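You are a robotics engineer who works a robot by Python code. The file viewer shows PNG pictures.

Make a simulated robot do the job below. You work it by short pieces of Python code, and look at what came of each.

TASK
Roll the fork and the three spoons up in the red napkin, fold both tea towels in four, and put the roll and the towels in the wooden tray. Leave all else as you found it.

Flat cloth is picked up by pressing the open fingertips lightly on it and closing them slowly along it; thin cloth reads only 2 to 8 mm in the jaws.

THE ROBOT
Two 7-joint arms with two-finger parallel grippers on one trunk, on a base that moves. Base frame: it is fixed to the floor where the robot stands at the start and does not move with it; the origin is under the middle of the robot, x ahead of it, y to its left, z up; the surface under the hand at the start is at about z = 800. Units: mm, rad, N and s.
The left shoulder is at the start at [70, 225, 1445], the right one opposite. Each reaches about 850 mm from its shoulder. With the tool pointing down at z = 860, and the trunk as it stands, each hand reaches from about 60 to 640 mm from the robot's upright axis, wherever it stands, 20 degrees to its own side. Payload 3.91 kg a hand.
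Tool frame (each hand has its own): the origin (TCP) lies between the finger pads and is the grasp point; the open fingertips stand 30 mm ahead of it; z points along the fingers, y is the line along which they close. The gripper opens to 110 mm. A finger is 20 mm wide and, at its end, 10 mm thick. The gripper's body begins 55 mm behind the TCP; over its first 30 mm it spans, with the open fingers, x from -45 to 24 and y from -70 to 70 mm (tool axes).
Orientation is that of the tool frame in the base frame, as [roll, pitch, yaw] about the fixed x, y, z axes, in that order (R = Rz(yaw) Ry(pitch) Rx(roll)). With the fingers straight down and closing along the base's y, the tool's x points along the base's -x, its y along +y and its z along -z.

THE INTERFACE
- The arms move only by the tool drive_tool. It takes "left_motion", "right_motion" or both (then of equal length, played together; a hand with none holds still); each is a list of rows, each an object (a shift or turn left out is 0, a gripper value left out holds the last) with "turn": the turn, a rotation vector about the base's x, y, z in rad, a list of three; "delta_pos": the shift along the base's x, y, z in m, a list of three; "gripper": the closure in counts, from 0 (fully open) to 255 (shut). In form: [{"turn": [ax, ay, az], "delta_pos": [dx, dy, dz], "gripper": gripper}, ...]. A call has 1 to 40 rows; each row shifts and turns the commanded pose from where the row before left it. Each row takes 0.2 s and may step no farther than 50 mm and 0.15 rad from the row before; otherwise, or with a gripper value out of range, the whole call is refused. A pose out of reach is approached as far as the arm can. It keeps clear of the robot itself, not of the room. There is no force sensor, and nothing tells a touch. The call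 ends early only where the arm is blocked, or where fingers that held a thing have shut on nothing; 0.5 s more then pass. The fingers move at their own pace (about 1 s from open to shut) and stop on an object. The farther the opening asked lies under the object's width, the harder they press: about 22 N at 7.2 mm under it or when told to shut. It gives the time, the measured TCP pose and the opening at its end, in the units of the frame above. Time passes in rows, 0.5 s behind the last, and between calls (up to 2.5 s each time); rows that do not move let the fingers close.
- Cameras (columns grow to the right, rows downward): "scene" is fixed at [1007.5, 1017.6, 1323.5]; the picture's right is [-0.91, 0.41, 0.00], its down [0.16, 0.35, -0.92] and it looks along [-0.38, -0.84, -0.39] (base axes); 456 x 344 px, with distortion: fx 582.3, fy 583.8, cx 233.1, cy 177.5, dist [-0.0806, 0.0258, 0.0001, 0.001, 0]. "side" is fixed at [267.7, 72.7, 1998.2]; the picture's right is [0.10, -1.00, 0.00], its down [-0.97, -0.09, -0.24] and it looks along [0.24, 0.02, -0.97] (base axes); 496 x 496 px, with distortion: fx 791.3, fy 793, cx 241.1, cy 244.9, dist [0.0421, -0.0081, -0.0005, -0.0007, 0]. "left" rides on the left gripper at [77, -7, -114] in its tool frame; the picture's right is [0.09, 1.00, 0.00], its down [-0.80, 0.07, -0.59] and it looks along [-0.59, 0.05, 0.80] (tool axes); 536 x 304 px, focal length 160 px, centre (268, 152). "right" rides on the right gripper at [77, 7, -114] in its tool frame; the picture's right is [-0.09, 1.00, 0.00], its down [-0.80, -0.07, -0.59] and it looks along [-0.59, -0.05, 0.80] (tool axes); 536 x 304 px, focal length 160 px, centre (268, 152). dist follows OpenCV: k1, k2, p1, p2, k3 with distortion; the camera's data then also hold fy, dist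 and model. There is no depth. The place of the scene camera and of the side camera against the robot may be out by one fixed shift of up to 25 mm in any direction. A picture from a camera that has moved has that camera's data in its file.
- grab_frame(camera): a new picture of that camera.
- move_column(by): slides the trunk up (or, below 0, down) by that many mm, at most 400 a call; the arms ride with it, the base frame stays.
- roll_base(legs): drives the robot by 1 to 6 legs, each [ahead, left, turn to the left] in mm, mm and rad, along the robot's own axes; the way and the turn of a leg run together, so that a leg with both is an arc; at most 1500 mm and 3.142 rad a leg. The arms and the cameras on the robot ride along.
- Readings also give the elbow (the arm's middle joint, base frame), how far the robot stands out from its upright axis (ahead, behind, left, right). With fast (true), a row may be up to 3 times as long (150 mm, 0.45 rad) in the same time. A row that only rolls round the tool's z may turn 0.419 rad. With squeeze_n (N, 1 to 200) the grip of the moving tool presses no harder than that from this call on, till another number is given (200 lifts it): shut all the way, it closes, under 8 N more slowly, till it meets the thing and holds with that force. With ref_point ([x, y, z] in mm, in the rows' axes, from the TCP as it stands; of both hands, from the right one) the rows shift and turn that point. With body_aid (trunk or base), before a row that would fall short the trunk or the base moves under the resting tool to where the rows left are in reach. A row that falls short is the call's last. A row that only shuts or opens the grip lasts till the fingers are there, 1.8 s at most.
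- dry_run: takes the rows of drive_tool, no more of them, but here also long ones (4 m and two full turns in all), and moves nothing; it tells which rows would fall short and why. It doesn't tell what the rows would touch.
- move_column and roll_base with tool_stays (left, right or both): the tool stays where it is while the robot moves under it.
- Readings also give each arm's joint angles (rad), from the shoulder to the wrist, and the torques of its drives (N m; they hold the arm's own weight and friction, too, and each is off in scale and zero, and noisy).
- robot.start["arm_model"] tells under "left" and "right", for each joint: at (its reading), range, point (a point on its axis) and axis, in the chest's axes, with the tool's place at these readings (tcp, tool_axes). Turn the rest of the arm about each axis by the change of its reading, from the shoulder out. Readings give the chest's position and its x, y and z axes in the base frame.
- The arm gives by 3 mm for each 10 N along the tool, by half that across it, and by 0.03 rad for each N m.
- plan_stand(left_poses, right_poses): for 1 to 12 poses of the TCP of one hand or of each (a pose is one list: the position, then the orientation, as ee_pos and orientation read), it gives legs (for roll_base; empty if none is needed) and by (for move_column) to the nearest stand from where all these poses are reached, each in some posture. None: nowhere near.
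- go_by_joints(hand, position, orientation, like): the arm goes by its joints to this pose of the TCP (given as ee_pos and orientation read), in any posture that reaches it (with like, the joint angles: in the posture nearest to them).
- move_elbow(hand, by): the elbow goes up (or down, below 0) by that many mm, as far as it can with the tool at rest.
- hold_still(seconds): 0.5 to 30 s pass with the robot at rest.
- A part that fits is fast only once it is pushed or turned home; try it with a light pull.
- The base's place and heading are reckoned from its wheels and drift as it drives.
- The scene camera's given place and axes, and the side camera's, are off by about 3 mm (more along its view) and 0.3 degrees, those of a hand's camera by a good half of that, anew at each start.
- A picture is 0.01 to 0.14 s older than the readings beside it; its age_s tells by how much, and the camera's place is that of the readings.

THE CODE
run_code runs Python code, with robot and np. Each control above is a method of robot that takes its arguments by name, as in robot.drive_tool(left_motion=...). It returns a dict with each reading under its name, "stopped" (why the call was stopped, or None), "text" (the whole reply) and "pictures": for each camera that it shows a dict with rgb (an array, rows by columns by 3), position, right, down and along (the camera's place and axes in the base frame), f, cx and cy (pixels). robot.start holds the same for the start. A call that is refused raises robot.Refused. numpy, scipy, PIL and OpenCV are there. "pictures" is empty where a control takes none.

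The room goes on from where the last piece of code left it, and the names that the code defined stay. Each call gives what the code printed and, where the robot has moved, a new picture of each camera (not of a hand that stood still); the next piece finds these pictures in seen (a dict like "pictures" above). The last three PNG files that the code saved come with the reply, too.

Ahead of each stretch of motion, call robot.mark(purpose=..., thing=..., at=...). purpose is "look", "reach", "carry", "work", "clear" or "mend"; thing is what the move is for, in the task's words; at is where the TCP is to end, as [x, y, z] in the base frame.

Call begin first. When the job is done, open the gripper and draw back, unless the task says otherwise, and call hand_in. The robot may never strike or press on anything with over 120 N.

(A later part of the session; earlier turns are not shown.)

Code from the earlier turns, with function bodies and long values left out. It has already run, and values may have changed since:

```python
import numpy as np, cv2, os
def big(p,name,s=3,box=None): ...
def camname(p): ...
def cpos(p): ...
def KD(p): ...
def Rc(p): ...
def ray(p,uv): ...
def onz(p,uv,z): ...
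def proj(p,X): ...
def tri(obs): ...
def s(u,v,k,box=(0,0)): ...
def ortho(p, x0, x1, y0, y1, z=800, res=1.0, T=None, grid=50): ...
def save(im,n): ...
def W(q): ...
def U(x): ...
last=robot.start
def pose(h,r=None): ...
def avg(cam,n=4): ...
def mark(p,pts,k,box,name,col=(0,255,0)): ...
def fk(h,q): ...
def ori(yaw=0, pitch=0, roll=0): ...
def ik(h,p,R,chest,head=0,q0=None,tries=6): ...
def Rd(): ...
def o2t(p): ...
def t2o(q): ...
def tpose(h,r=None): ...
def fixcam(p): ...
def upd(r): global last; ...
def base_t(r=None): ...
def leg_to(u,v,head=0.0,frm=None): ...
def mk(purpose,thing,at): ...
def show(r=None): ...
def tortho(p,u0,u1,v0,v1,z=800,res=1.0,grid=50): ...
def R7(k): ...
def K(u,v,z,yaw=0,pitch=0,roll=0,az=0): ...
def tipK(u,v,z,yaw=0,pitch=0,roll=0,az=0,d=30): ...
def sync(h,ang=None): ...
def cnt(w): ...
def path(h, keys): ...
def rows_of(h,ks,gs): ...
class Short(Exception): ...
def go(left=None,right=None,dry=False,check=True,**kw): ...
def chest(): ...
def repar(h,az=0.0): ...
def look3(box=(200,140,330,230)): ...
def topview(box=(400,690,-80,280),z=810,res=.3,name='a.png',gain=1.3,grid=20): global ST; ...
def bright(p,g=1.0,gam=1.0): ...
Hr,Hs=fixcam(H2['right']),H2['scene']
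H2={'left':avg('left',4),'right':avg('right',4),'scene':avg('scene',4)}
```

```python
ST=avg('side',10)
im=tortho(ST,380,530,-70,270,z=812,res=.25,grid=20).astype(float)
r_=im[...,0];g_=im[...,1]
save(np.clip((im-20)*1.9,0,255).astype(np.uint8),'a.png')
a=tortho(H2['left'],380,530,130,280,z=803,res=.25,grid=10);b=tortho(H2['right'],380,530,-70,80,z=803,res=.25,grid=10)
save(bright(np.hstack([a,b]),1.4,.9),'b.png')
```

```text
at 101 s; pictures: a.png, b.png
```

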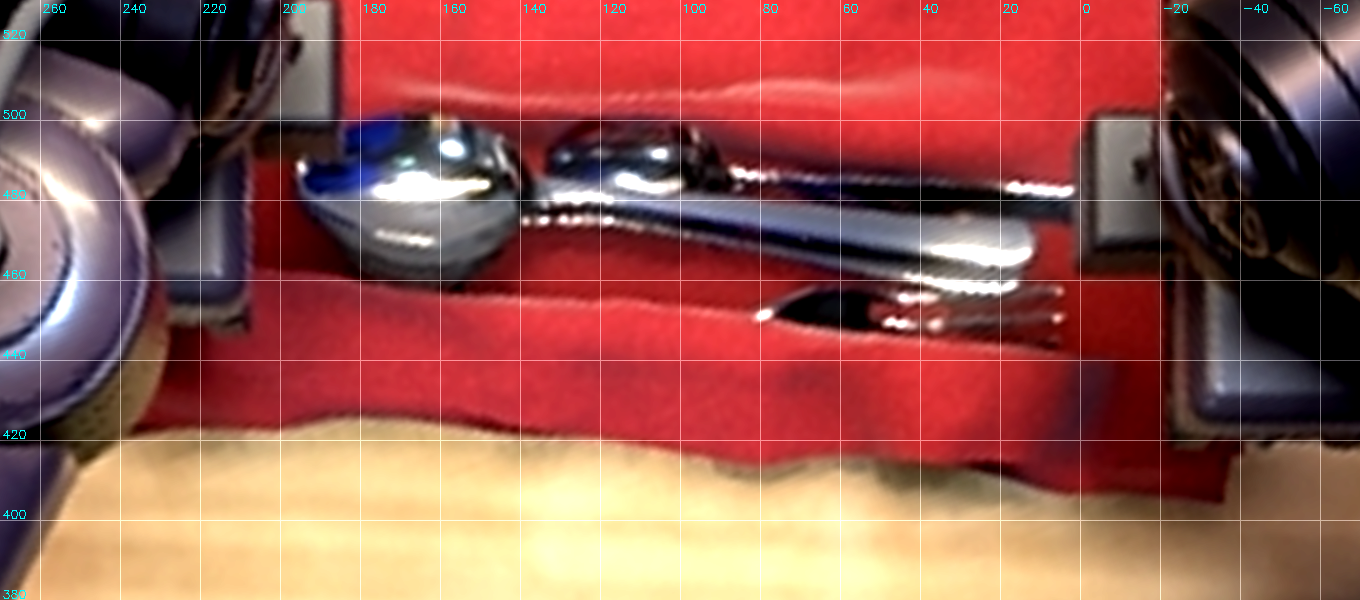

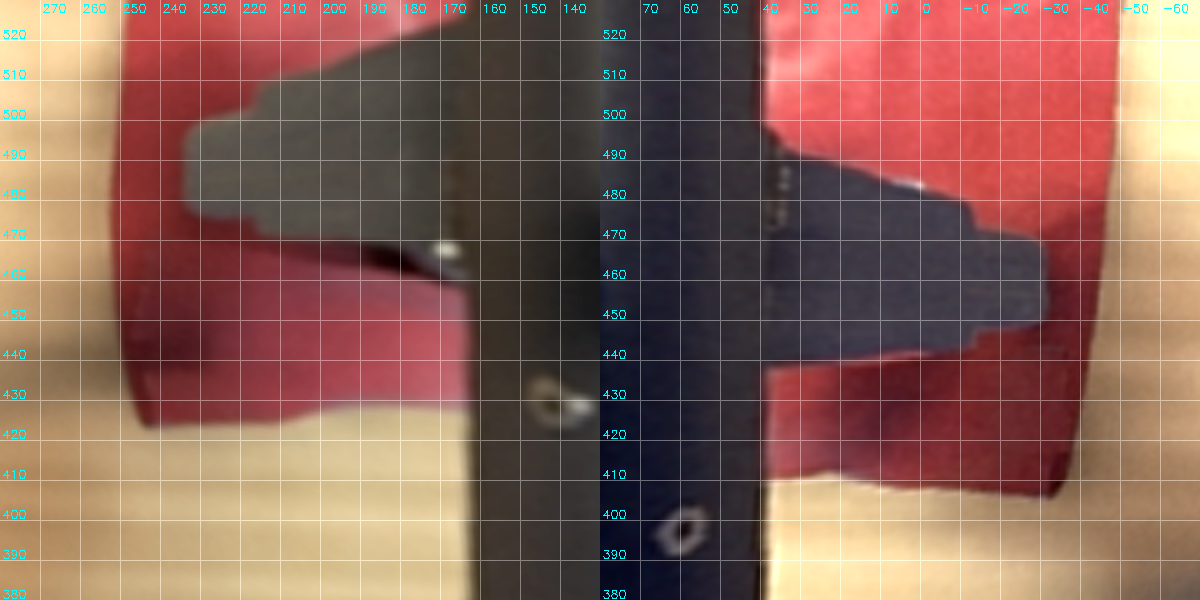

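```python
mk('mend','red napkin, near edge',(426,108,831))
go([(3,tipK(470,215,850,-90,0)),(6,tipK(427,112,842,-90,0)),(6,tipK(426,108,801,-90,0))],
   [(3,tipK(475,-25,850,90,0,3)),(7,tipK(590,92,840,90,0,22)),(5,tipK(596,98,802.5,90,0,22))])
big(avg('scene',3),'c.png',8,(160,140,330,230));big(bright(avg('left',3),1.3,.8),'a.png',4,(130,0,430,190));big(avg('right',3),'b.png',4,(110,0,410,190))
```

```text
Traceback (most recent call last):
  File "code48", line 3, in <module>
    go([(3,tipK(470,215,850,-90,0)),(6,tipK(427,112,842,-90,0)),(6,tipK(426,108,801,-90,0))],
    ~~^^^^^^^^^^^^^^^^^^^^^^^^^^^^^^^^^^^^^^^^^^^^^^^^^^^^^^^^^^^^^^^^^^^^^^^^^^^^^^^^^^^^^^^
  File "code18", line 19, in go
    if 'every row' not in tx: raise Short(tx)
                              ^^^^^^^^^^^^^^^
Short: right hand would fall short: row 7, 8, 9, 10, 11, 12, 13, 14, 15 (row 7: the arm would meet the robot's body; short by 31.0 mm and 0.07 rad; another posture of the arm reaches the last pose; with body_aid the robot looks for a place from which the rows are in reach)
at 101 s; pictures: scene, side
```

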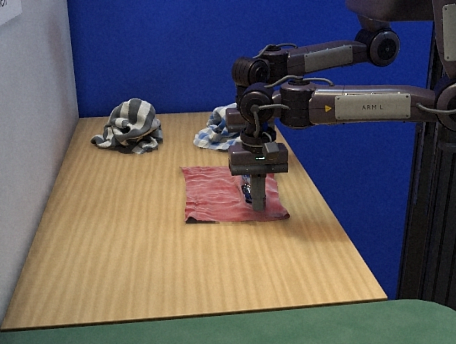

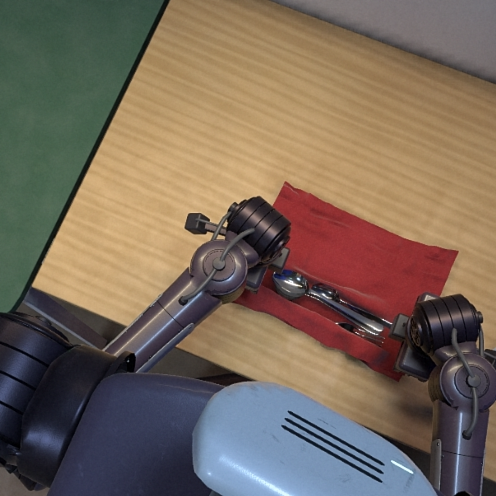

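```python
for vl,vr,rl,rr in[(108,98,0,30),(120,90,-10,22),(125,85,0,22),(115,95,-12,25)]:
    print(vl,vr,rl,rr)
    go([(5,tipK(450,215,850,-90,0)),(7,tipK(427,vl+4,842,-90,0,rl)),(6,tipK(426,vl,801,-90,0,rl)),(8,tipK(378,vl,801,-90,0,rl))],
   [(3,tipK(475,-28,850,90,0,3)),(5,tipK(575,30,845,90,0,rr*.7)),(4,tipK(596,vr-4,835,90,0,rr)),(5,tipK(596,vr,802.5,90,0,rr)),(9,tipK(636,vr,802.5,90,0,rr))],dry=True)
```

```text
108 98 0 30
26 right hand would fall short: row 7, 8, 9, 10, 11, 12, 13, 14, 15, 16, 20, 21, 22, 23, 24, 25 (row 7: the arm would meet the robot's body; short by 26.0 mm and 0.07 rad; another posture of the arm reaches the last pose; with body_aid the robot looks for a place from which the rows are in reach)
120 90 -10 22
26 right hand would fall short: row 7, 8, 9, 10, 11, 12, 13, 14, 15, 16, 20, 21, 22, 23, 24, 25 (row 7: the arm would meet the robot's body; short by 18.0 mm and 0.035 rad; another posture of the arm reaches the last pose; with body_aid the robot looks for a place from which the rows are in reach)
125 85 0 22
26 right hand would fall short: row 7, 8, 9, 10, 11, 12, 13, 14, 15, 16, 21, 22, 23, 24, 25 (row 7: the arm would meet the robot's body; short by 18.0 mm and 0.035 rad; another posture of the arm reaches the last pose; with body_aid the robot looks for a place from which the rows are in reach)
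115 95 -12 25
26 right hand would fall short: row 7, 8, 9, 10, 11, 12, 13, 14, 15, 16, 19, 20, 21, 22, 23, 24, 25 (row 7: the arm would meet the robot's body; short by 18.0 mm and 0.035 rad; another posture of the arm reaches the last pose; with body_aid the robot looks for a place from which the rows are in reach)
at 101 s; pictures: scene, side
```

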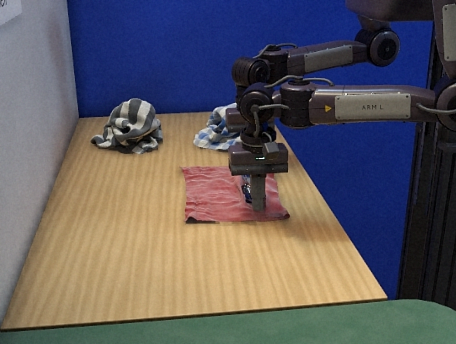

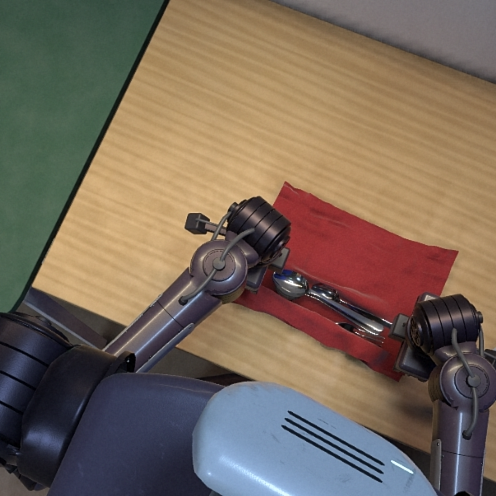

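```python
for rr,pp,vr in[(22,0,95),(10,0,95),(0,0,95),(10,10,95),(0,15,95),(-8,0,95),(0,0,60)]:
    print(rr,pp,vr)
    go([(5,tipK(450,215,850,-90,0)),(7,tipK(427,130,842,-90,0,-10)),(6,tipK(426,126,801,-90,0,-10)),(8,tipK(378,126,801,-90,0,-10))],
   [(3,tipK(475,-28,850,90,0,0)),(5,tipK(575,30,845,90,pp*.7,rr*.7)),(4,tipK(596,vr-4,835,90,pp,rr)),(5,tipK(596,vr,802.5,90,pp,rr)),(9,tipK(636,vr,802.5,90,pp,rr))],dry=True)
    print(ik('right',tipK(596,vr,802.5,90,pp,rr)[:3],R7(tipK(596,vr,802.5,90,pp,rr)),*chest(),q0=last['right_joint angles'],tries=1))
```

```text
22 0 95
26 right hand would fall short: row 7, 8, 9, 10, 11, 12, 13, 14, 15, 16, 19, 20, 21, 22, 23, 24, 25 (row 7: the arm would meet the robot's body; short by 9.0 mm and 0.017 rad; another posture of the arm reaches the last pose; with body_aid the robot looks for a place from which the rows are in reach)
(np.float64(0.0007626706711304394), array([ 0.11, -0.29,  0.09,  1.29, -0.49, -1.39, -1.14]))
10 0 95
26 every row is in reach
(np.float64(0.0005825131802007825), array([ 0.14, -0.16, -0.22,  1.29, -0.33, -1.42, -1.01]))
0 0 95
26 every row is in reach
(np.float64(0.0007123632855047693), array([ 0.22, -0.09, -0.44,  1.24, -0.23, -1.48, -0.89]))
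10 10 95
26 every row is in reach
(np.float64(0.00043934560158194295), array([ 0.05, -0.04, -0.36,  1.43, -0.24, -1.26, -0.95]))
0 15 95
26 every row is in reach
(np.float64(0.0008816257795124051), array([ 0.15,  0.11, -0.7 ,  1.43, -0.04, -1.28, -0.82]))
-8 0 95
26 every row is in reach
(np.float64(0.0008904411674573682), array([ 0.31, -0.06, -0.6 ,  1.17, -0.18, -1.54, -0.8 ]))
0 0 60
26 every row is in reach
(np.float64(0.0006069671182235819), array([ 0.18, -0.05, -0.37,  1.3 , -0.27, -1.49, -0.93]))
at 101 s; pictures: scene, side
```

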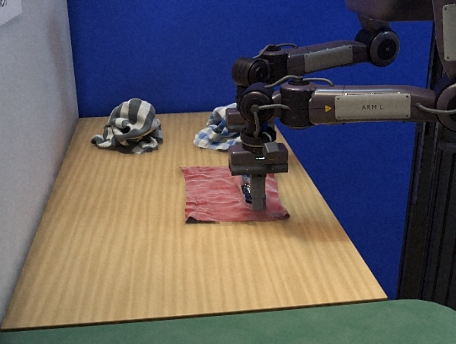

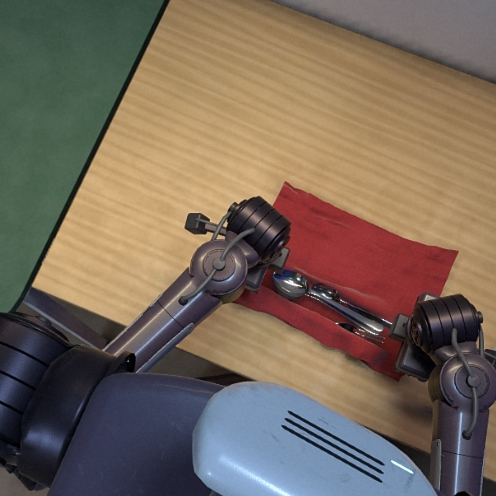

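```python
go([(5,tipK(452,215,850,-90,0)),(6,tipK(427,116,840,-90,0,-4)),(6,tipK(426,112,801.2,-90,0,-4))],
   [(3,tipK(475,-28,850,90,0,0)),(5,tipK(575,35,845,90,0,4)),(4,tipK(596,96,830,90,0,6)),(5,tipK(596,100,799,90,0,6))])
go([(8,tipK(406,112,800.6,-90,0,-4))],[(8,tipK(621,100,799,90,0,6))])
big(avg('scene',3),'c.png',8,(160,140,330,230));big(bright(avg('left',3),1.3,.8),'a.png',4,(130,0,430,190));topview((320,680,-80,280),gain=1.4,name='d.png')
```

```text
left at [426.9 113.7 832.1] err [ 0.9 -0.4  1. ] rot [ 0.1 -0.2  0. ] w 0.0 q [-0.21  0.1  -0.72  1.73  0.12 -1.46 -0.96] tq [3.25, -3.87, -0.13, 5.56, -0.1, 0.08, -0.1]
right at [596.5  99.5 831.9] err [0.5 2.6 3.1] rot [ 0.1 -0.2  0.4] w 0.0 q [ 0.18 -0.13 -0.33  1.27 -0.3  -1.44 -0.94] tq [8.88, -4.09, -0.36, 8.18, -0.02, 0.15, -0.1]
left at [408.2 113.7 831.9] err [ 2.2 -0.4  1.4] rot [ 0.1 -0.4 -0.1] w 0.0 q [-0.23  0.14 -0.76  1.77  0.13 -1.45 -0.93] tq [0.53, -2.81, -1.25, 4.86, -0.04, -0.3, -0.07]
right at [619.8 100.  832. ] err [-1.2  3.2  3.2] rot [0.1 0.2 0.5] w 0.0 q [ 0.26 -0.15 -0.3   1.17 -0.3  -1.42 -0.95] tq [11.55, -3.22, 1.15, 9.32, 0.25, 0.71, -0.18]
at 107 s; pictures: scene, right, left, side, c.png, a.png, d.png
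```

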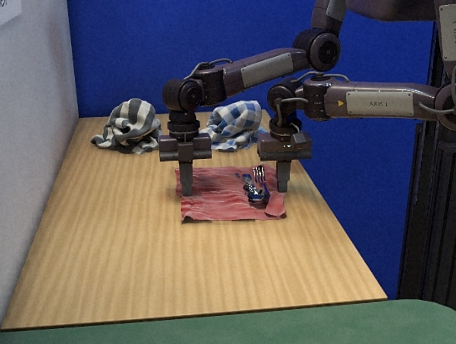

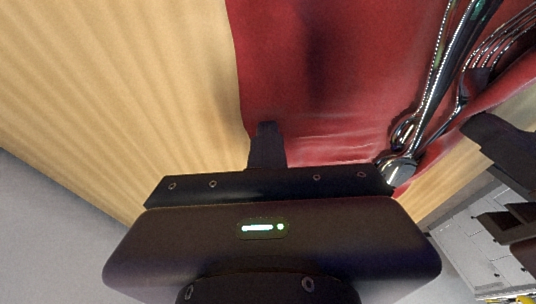

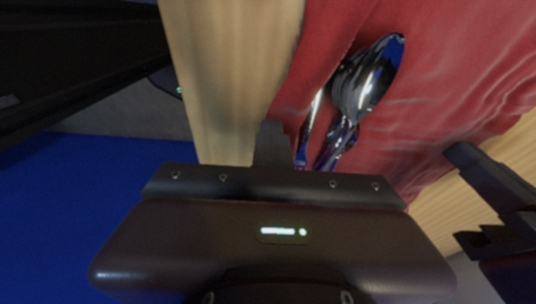

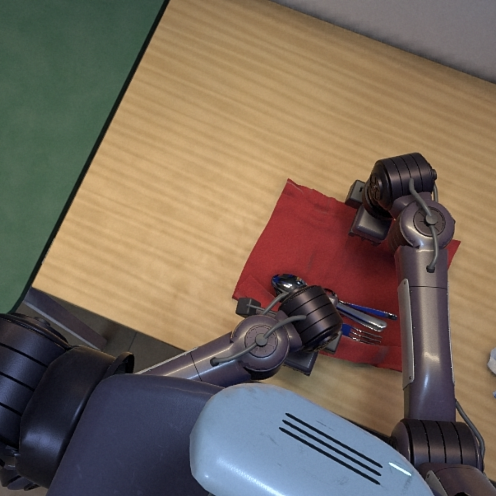

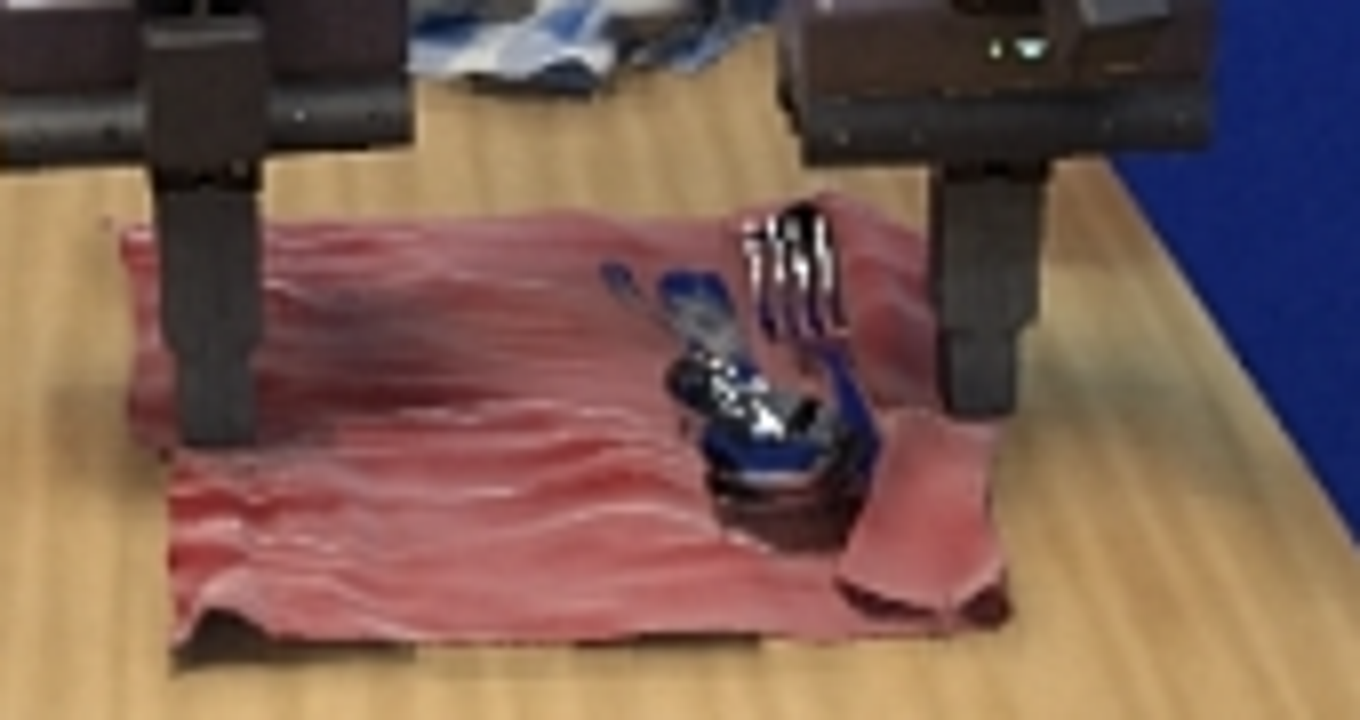

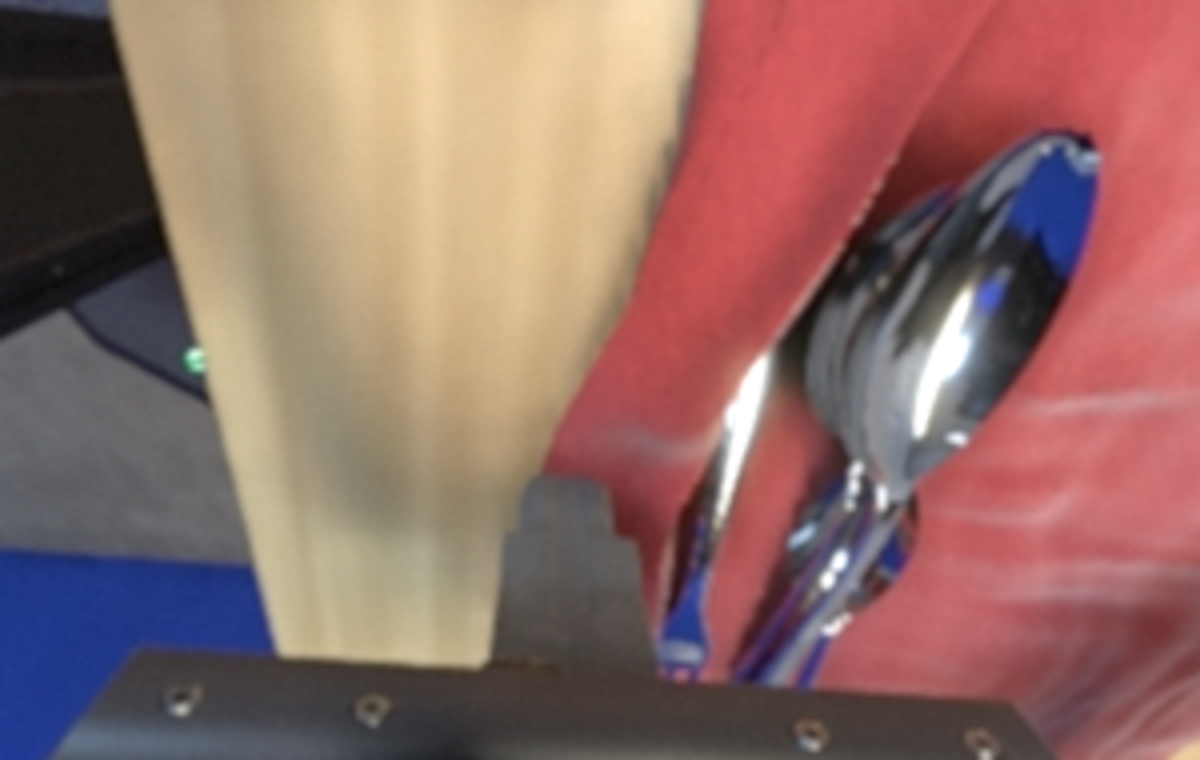

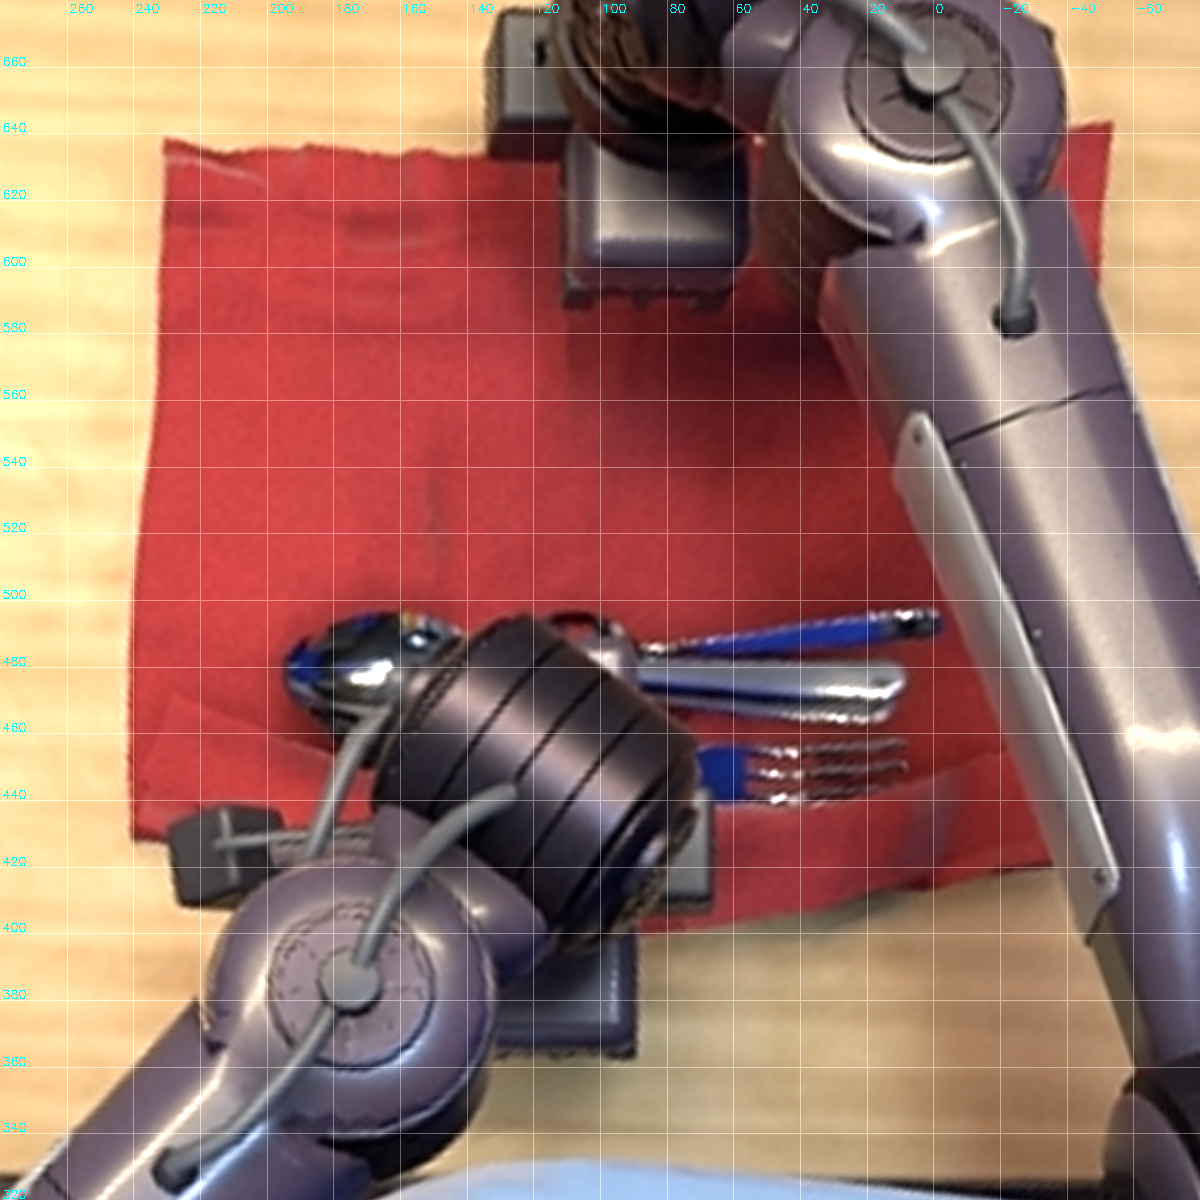

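```python
go([(9,tipK(358,112,800.3,-90,0,-4))],[(2,tipK(621,100,798,90,0,6))])
big(avg('scene',3),'c.png',8,(160,140,330,230));big(bright(avg('left',3),1.3,.8),'a.png',4,(130,0,430,190));topview((320,680,-80,280),gain=1.4,name='d.png')
```

```text
left at [358.5 113.1 831.5] err [ 0.5 -1.   1.3] rot [ 0.1 -0.2  0. ] w 0.0 q [-0.29  0.24 -0.9   1.84  0.28 -1.42 -0.94] tq [0.88, -2.09, -1.05, 6.07, 0.01, -0.17, -0.08]
right at [621.1 100.  831.8] err [0.1 3.1 4. ] rot [ 0.2 -0.1  0.5] w 0.0 q [ 0.26 -0.14 -0.3   1.16 -0.3  -1.41 -0.95] tq [10.23, -3.46, 0.2, 8.04, 0.16, 0.36, -0.14]
at 109 s; pictures: scene, left, side, c.png, a.png, d.png
```

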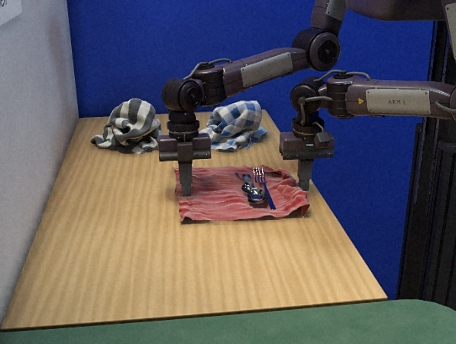

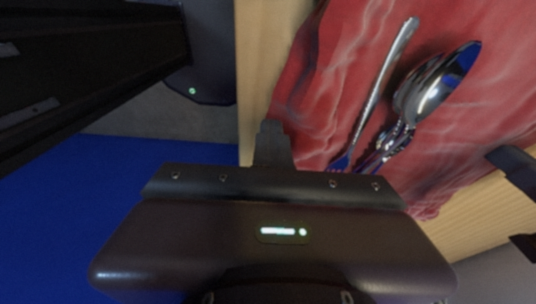

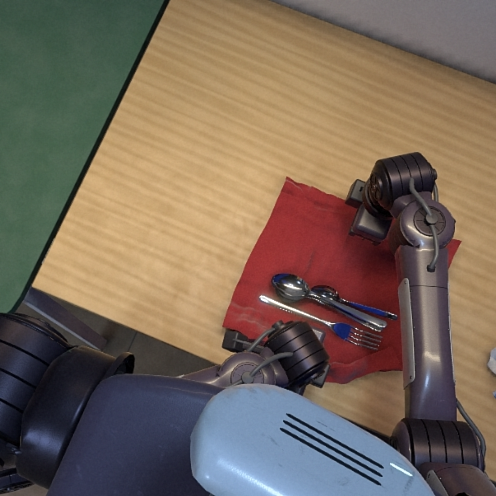

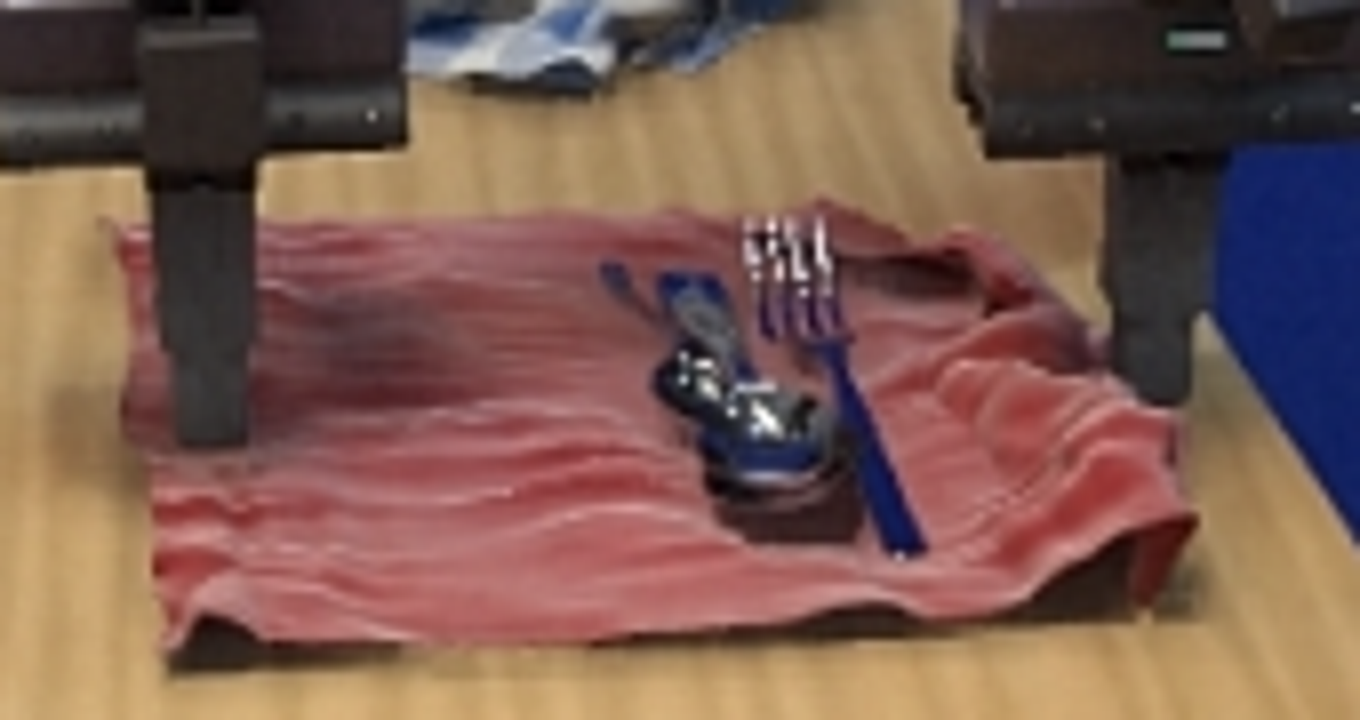

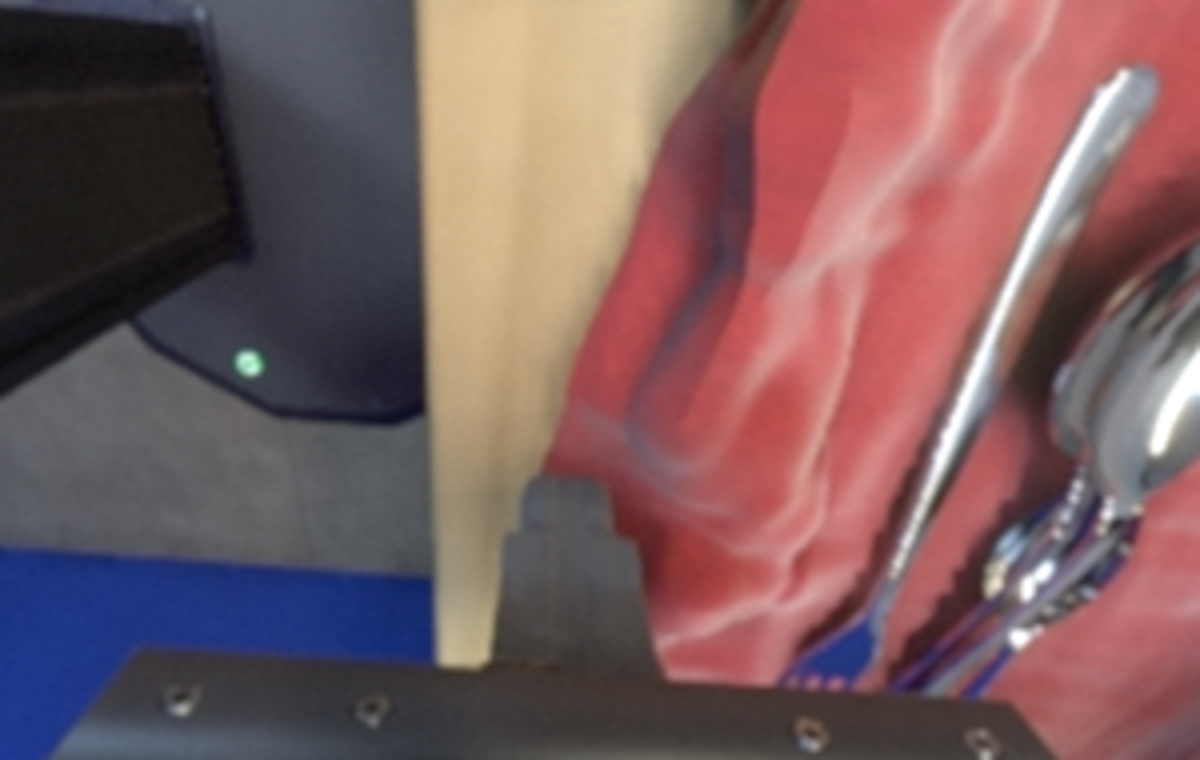

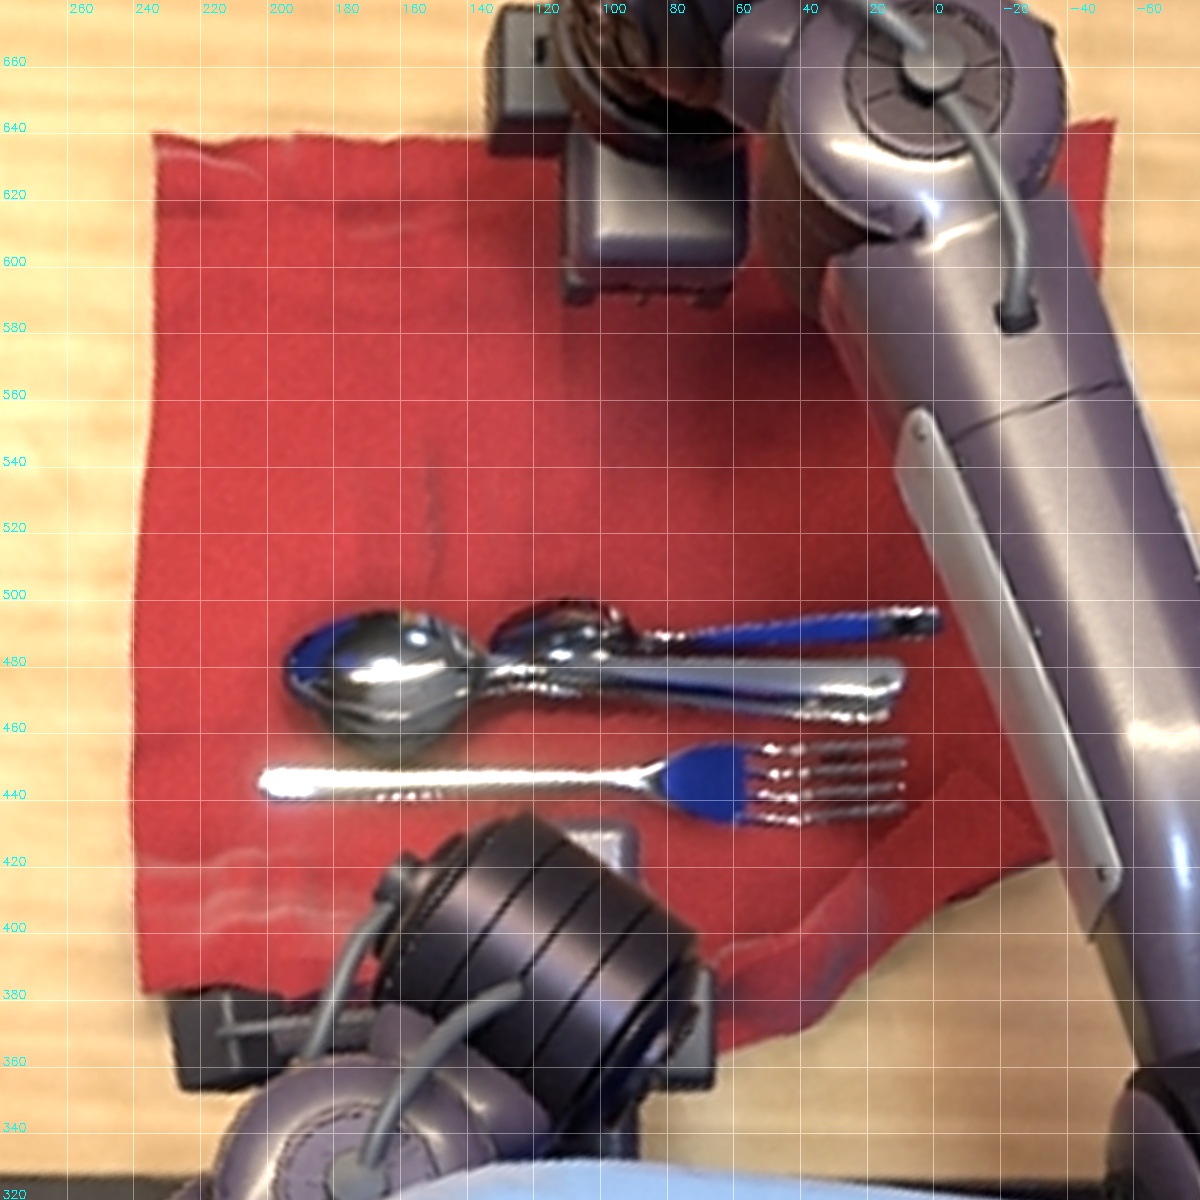

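```python
go([(3,tipK(348,114,800.3,-90,0,-4)),(3,tipK(350,120,835,-90,0,-3)),(7,tipK(372,182,838,-90,0,0),22)],
   [(3,None),(3,tipK(612,92,850,90,0,5)),(9,tipK(400,22,850,90,0,0),22),(3,tipK(378,25,835,90,0,0))])
H2={'left':avg('left',4),'right':avg('right',4),'scene':avg('scene',4)}
big(bright(H2['left'],1.3,.8),'a.png',5,(170,0,400,170));big(bright(H2['right'],1.2,.8),'b.png',5,(150,0,380,170));big(bright(H2['scene'],1.1,.9),'c.png',12,(222,150,332,228))
```

```text
left at [372.5 181.2 868. ] err [ 0.5 -0.8  0. ] rot [ 0.1 -0.3 -0. ] w 21.8 q [-0.34  0.36 -0.78  2.04  0.27 -1.54 -1.  ] tq [1.58, -1.05, 0.17, 7.21, 0.06, 0.04, -0.1]
right at [378.   26.9 865.8] err [0.  1.9 0.8] rot [ 0.4 -0.1  0.4] w 21.8 q [-0.43  0.23 -0.4   2.03 -0.73 -1.52 -0.39] tq [1.0, -1.07, 0.12, 11.62, 0.05, -0.13, -0.09]
at 113 s; pictures: scene, right, left, side, a.png, b.png, c.png
```

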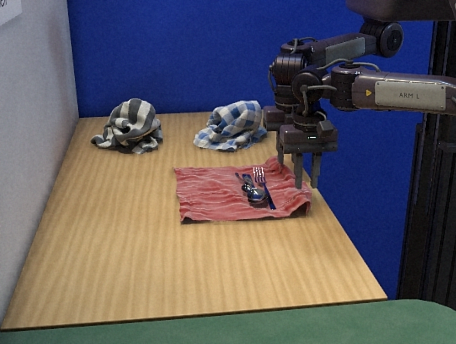

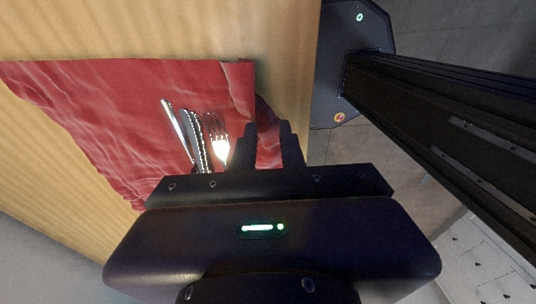

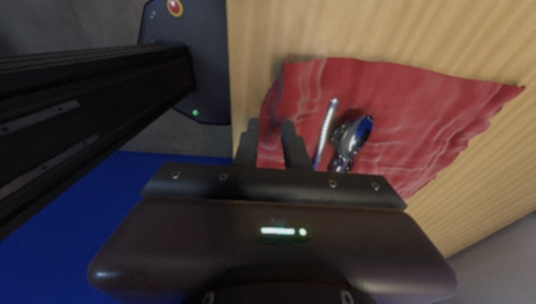

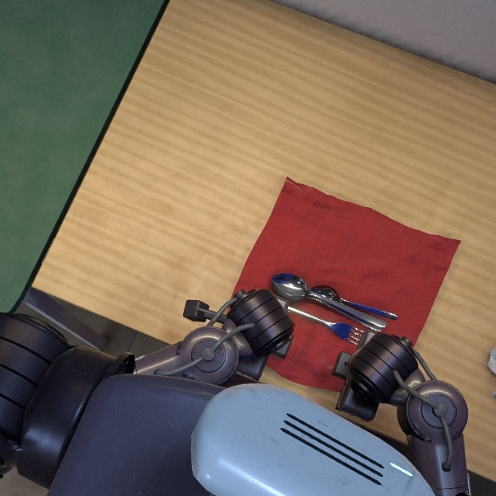

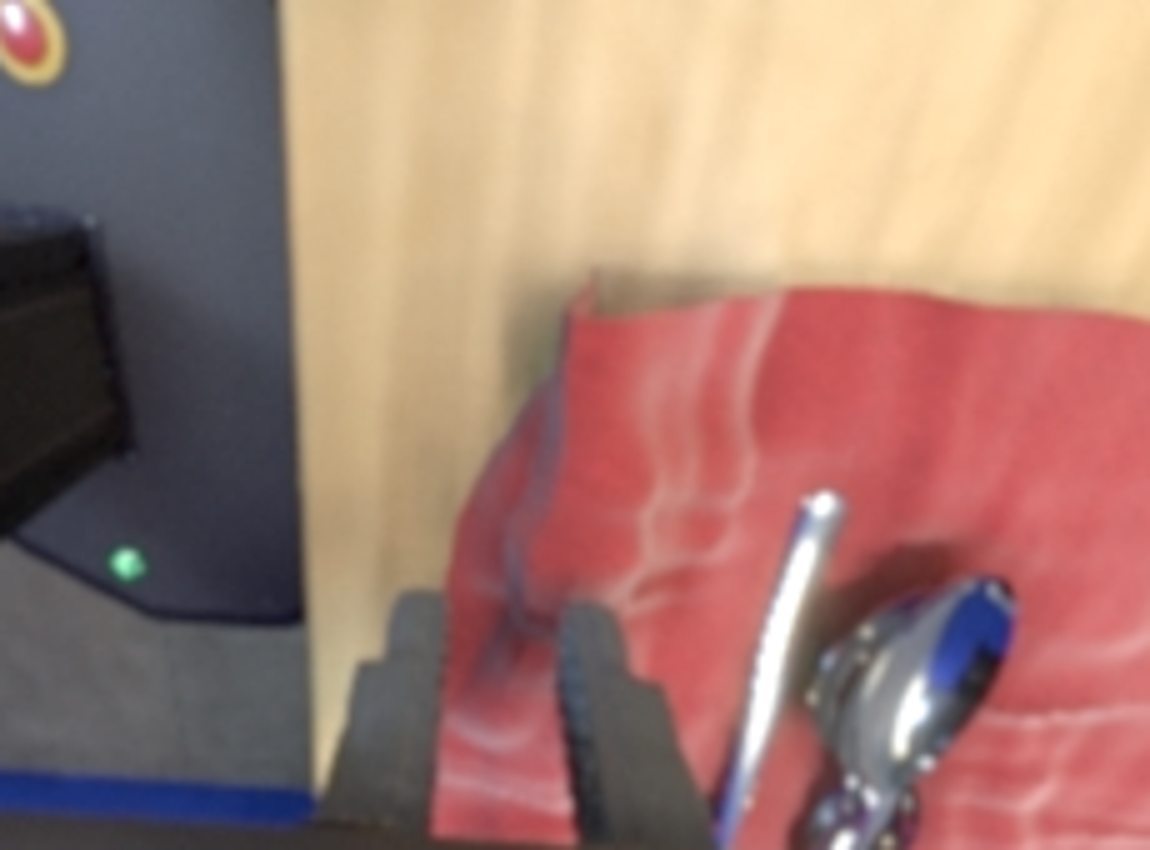

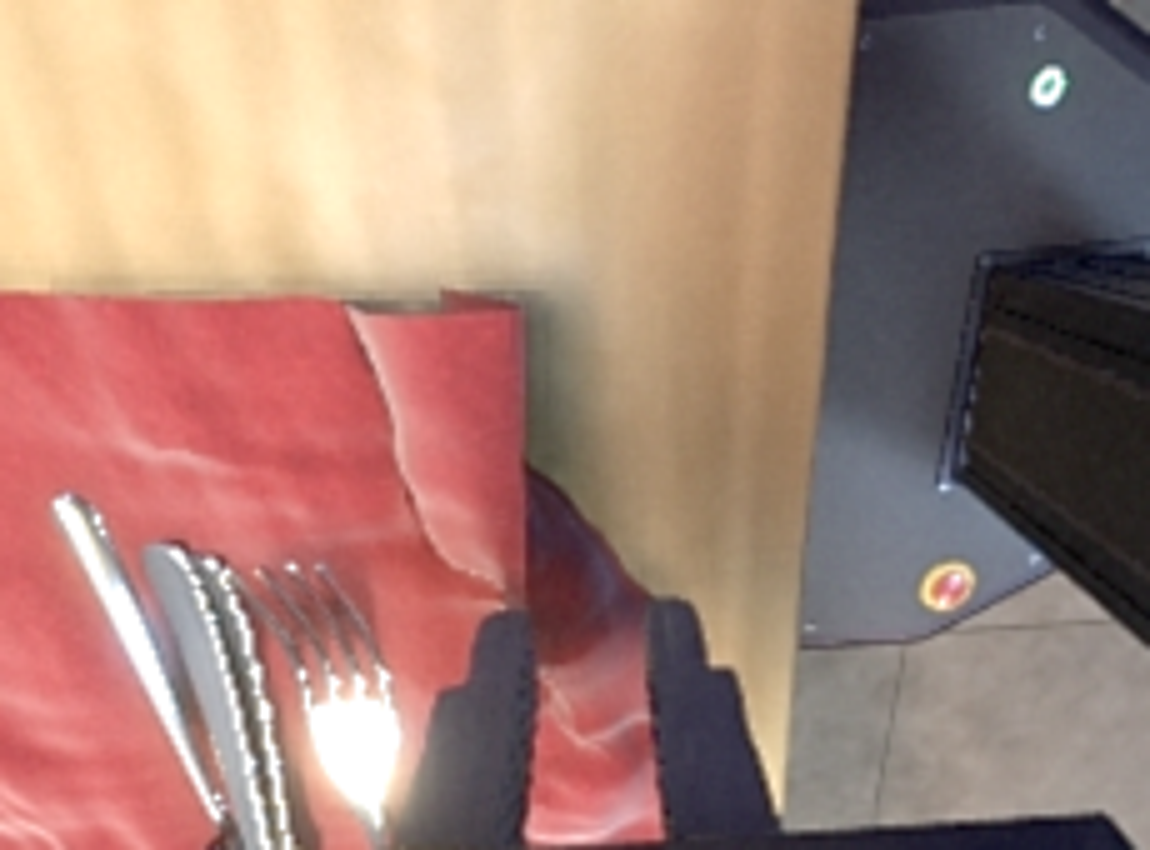

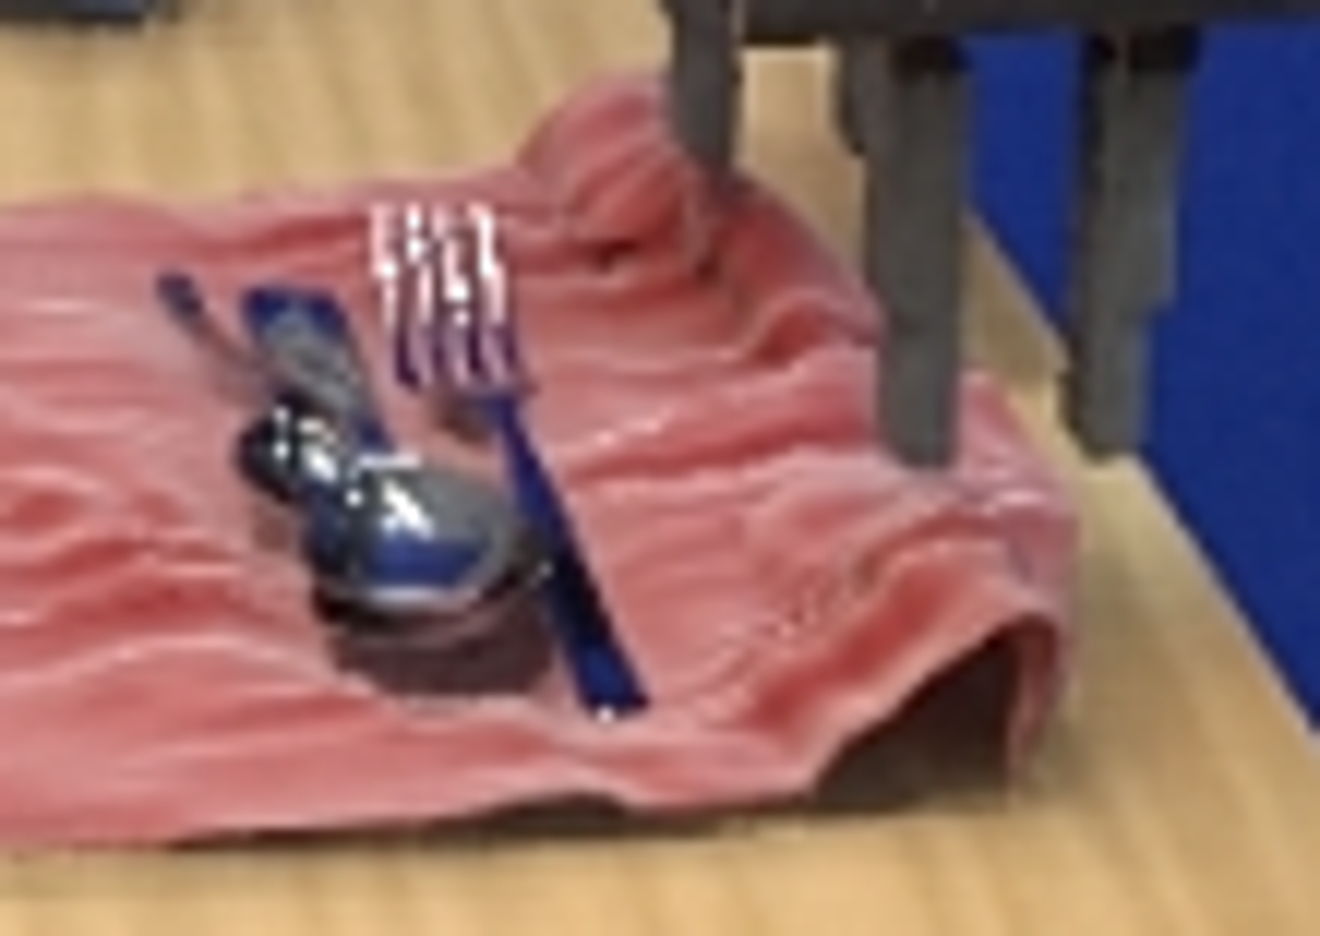

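```python
a=tortho(H2['left'],320,470,110,270,z=801.5,res=.25,grid=10);b=tortho(H2['right'],320,470,-60,100,z=801.5,res=.25,grid=10)
save(bright(np.hstack([a,b]),1.3,.9),'b.png');topview((320,520,-80,280),z=802,gain=1.4,name='d.png')
```

```text
at 113 s; pictures: b.png, d.png
```

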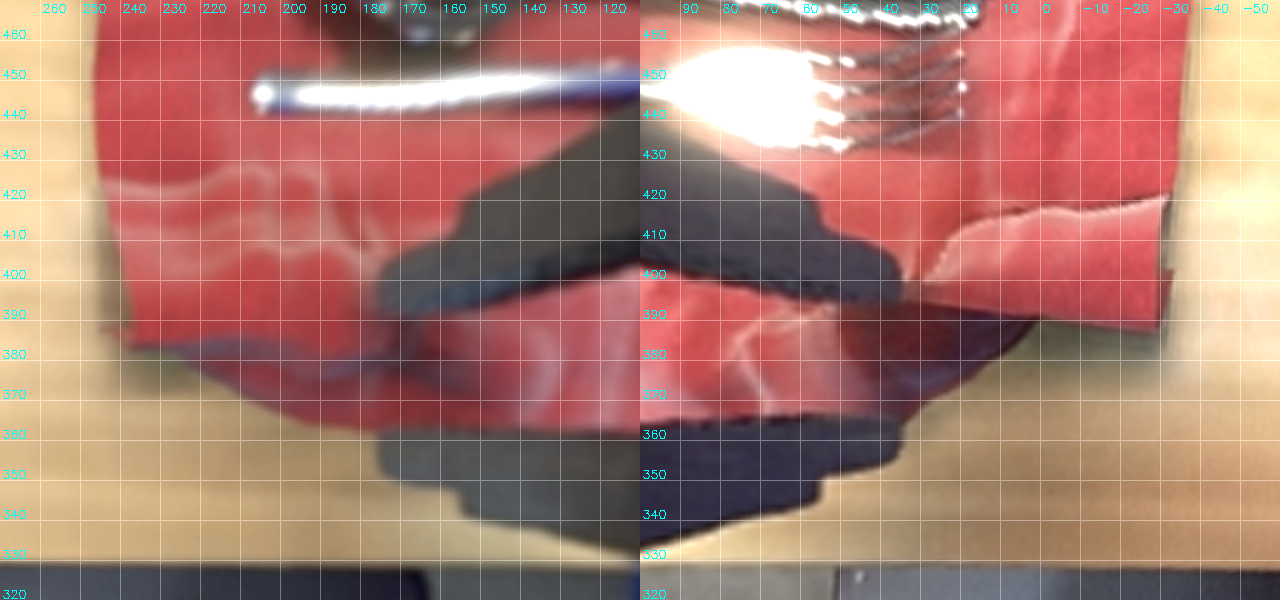

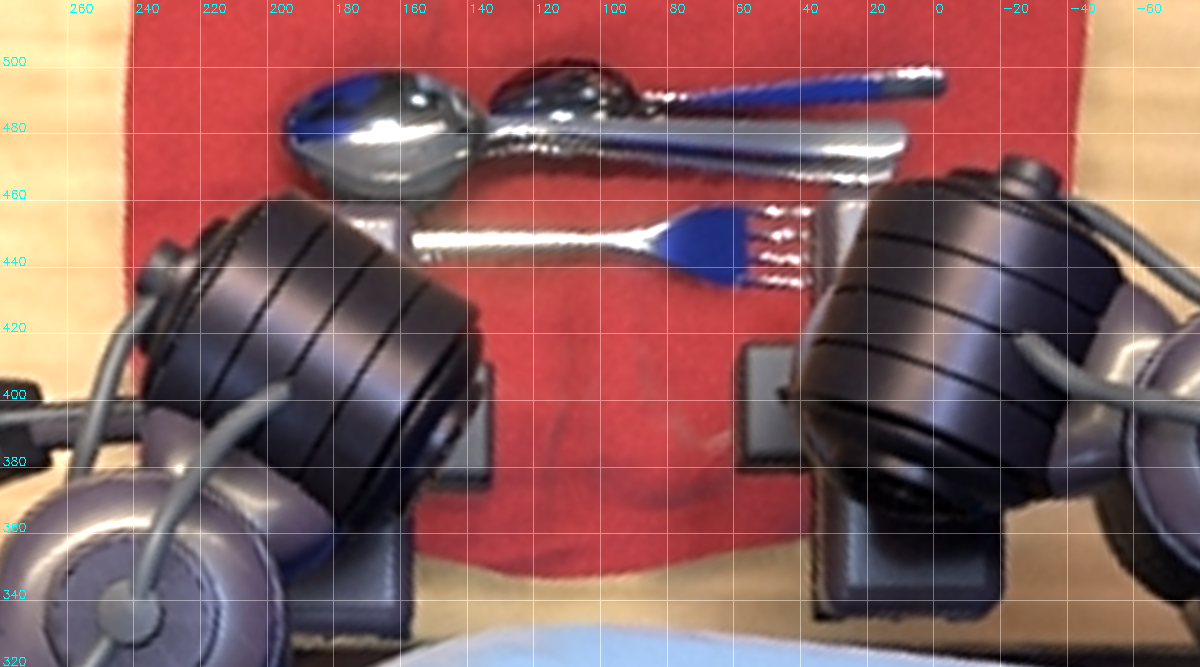

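```python
mk('reach','red napkin, near edge',(374,176,829))
go([(6,tipK(374,176,799,-90,0),22),(1,None)],[(6,tipK(375,38,799,90,0),22),(1,None)])
mk('work','red napkin, first turn over the cutlery',(516,176,845))
go([(5,tipK(381,176,799.3,-90,0),(0,)),(1,None,0)],[(5,tipK(382,38,799.3,90,0),(0,)),(1,None,0)])
assert last['left_gripper_width']>.5 and last['right_gripper_width']>.5
go([(3,tipK(392,176,826,-90,0)),(4,tipK(432,177,860,-90,0)),(4,tipK(480,177,858,-90,-4)),(3,tipK(508,177,840,-90,-8))],
   [(3,tipK(393,38,826,90,0)),(4,tipK(432,37,860,90,0)),(4,tipK(479,37,858,90,-4)),(3,tipK(505,37,838,90,-8))])
big(avg('scene',3),'c.png',8,(160,140,330,230));big(bright(avg('left',3),1.3,.8),'a.png',4,(130,0,430,190));big(bright(avg('right',3),1.1,.8),'b.png',4,(110,0,410,190))
```

```text
left at [374.9 175.2 830.9] err [ 0.9 -0.8  1.9] rot [-0.  -0.3 -0. ] w 22.2 q [-0.34  0.3  -0.76  1.91  0.25 -1.45 -1.01] tq [0.59, -1.35, 0.12, 5.3, -0.01, 0.2, -0.13]
right at [374.8  39.9 831.5] err [-0.2  1.9  2.5] rot [ 0.3 -0.2  0.3] w 21.8 q [-0.33  0.33 -0.56  1.91 -0.65 -1.42 -0.29] tq [1.52, -1.2, 0.54, 9.22, -0.03, 0.12, -0.17]
left at [380.7 174.9 831. ] err [-0.3 -1.1  1.7] rot [0.3 0.  0.1] w 2.2 q [-0.33  0.29 -0.75  1.89  0.24 -1.46 -1.02] tq [1.21, -1.3, 0.31, 5.59, 0.08, 0.19, -0.08]
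right at [381.3  40.6 831.9] err [-0.7  2.6  2.6] rot [ 0.3 -0.3  0.3] w 4.4 q [-0.32  0.31 -0.55  1.9  -0.66 -1.43 -0.3 ] tq [2.27, -0.43, 1.16, 9.38, 0.15, 0.07, -0.12]
left at [512.  175.7 869.4] err [-0.2 -1.3 -0.3] rot [ 0.3 -0.3 -0.1] w 1.9 q [-0.03 -0.02 -0.46  1.64  0.13 -1.74 -1.24] tq [7.78, -3.76, -0.14, 7.19, 0.05, -0.13, -0.09]
right at [509.5  39.5 868.9] err [0.3 2.5 1.2] rot [-0.1 -0.   0.3] w 1.9 q [-0.06 -0.14 -0.16  1.62 -0.7  -1.77 -0.71] tq [6.98, -3.1, -1.35, 11.31, -0.1, -0.03, -0.03]
at 124 s; pictures: scene, right, left, side, c.png, a.png, b.png
```

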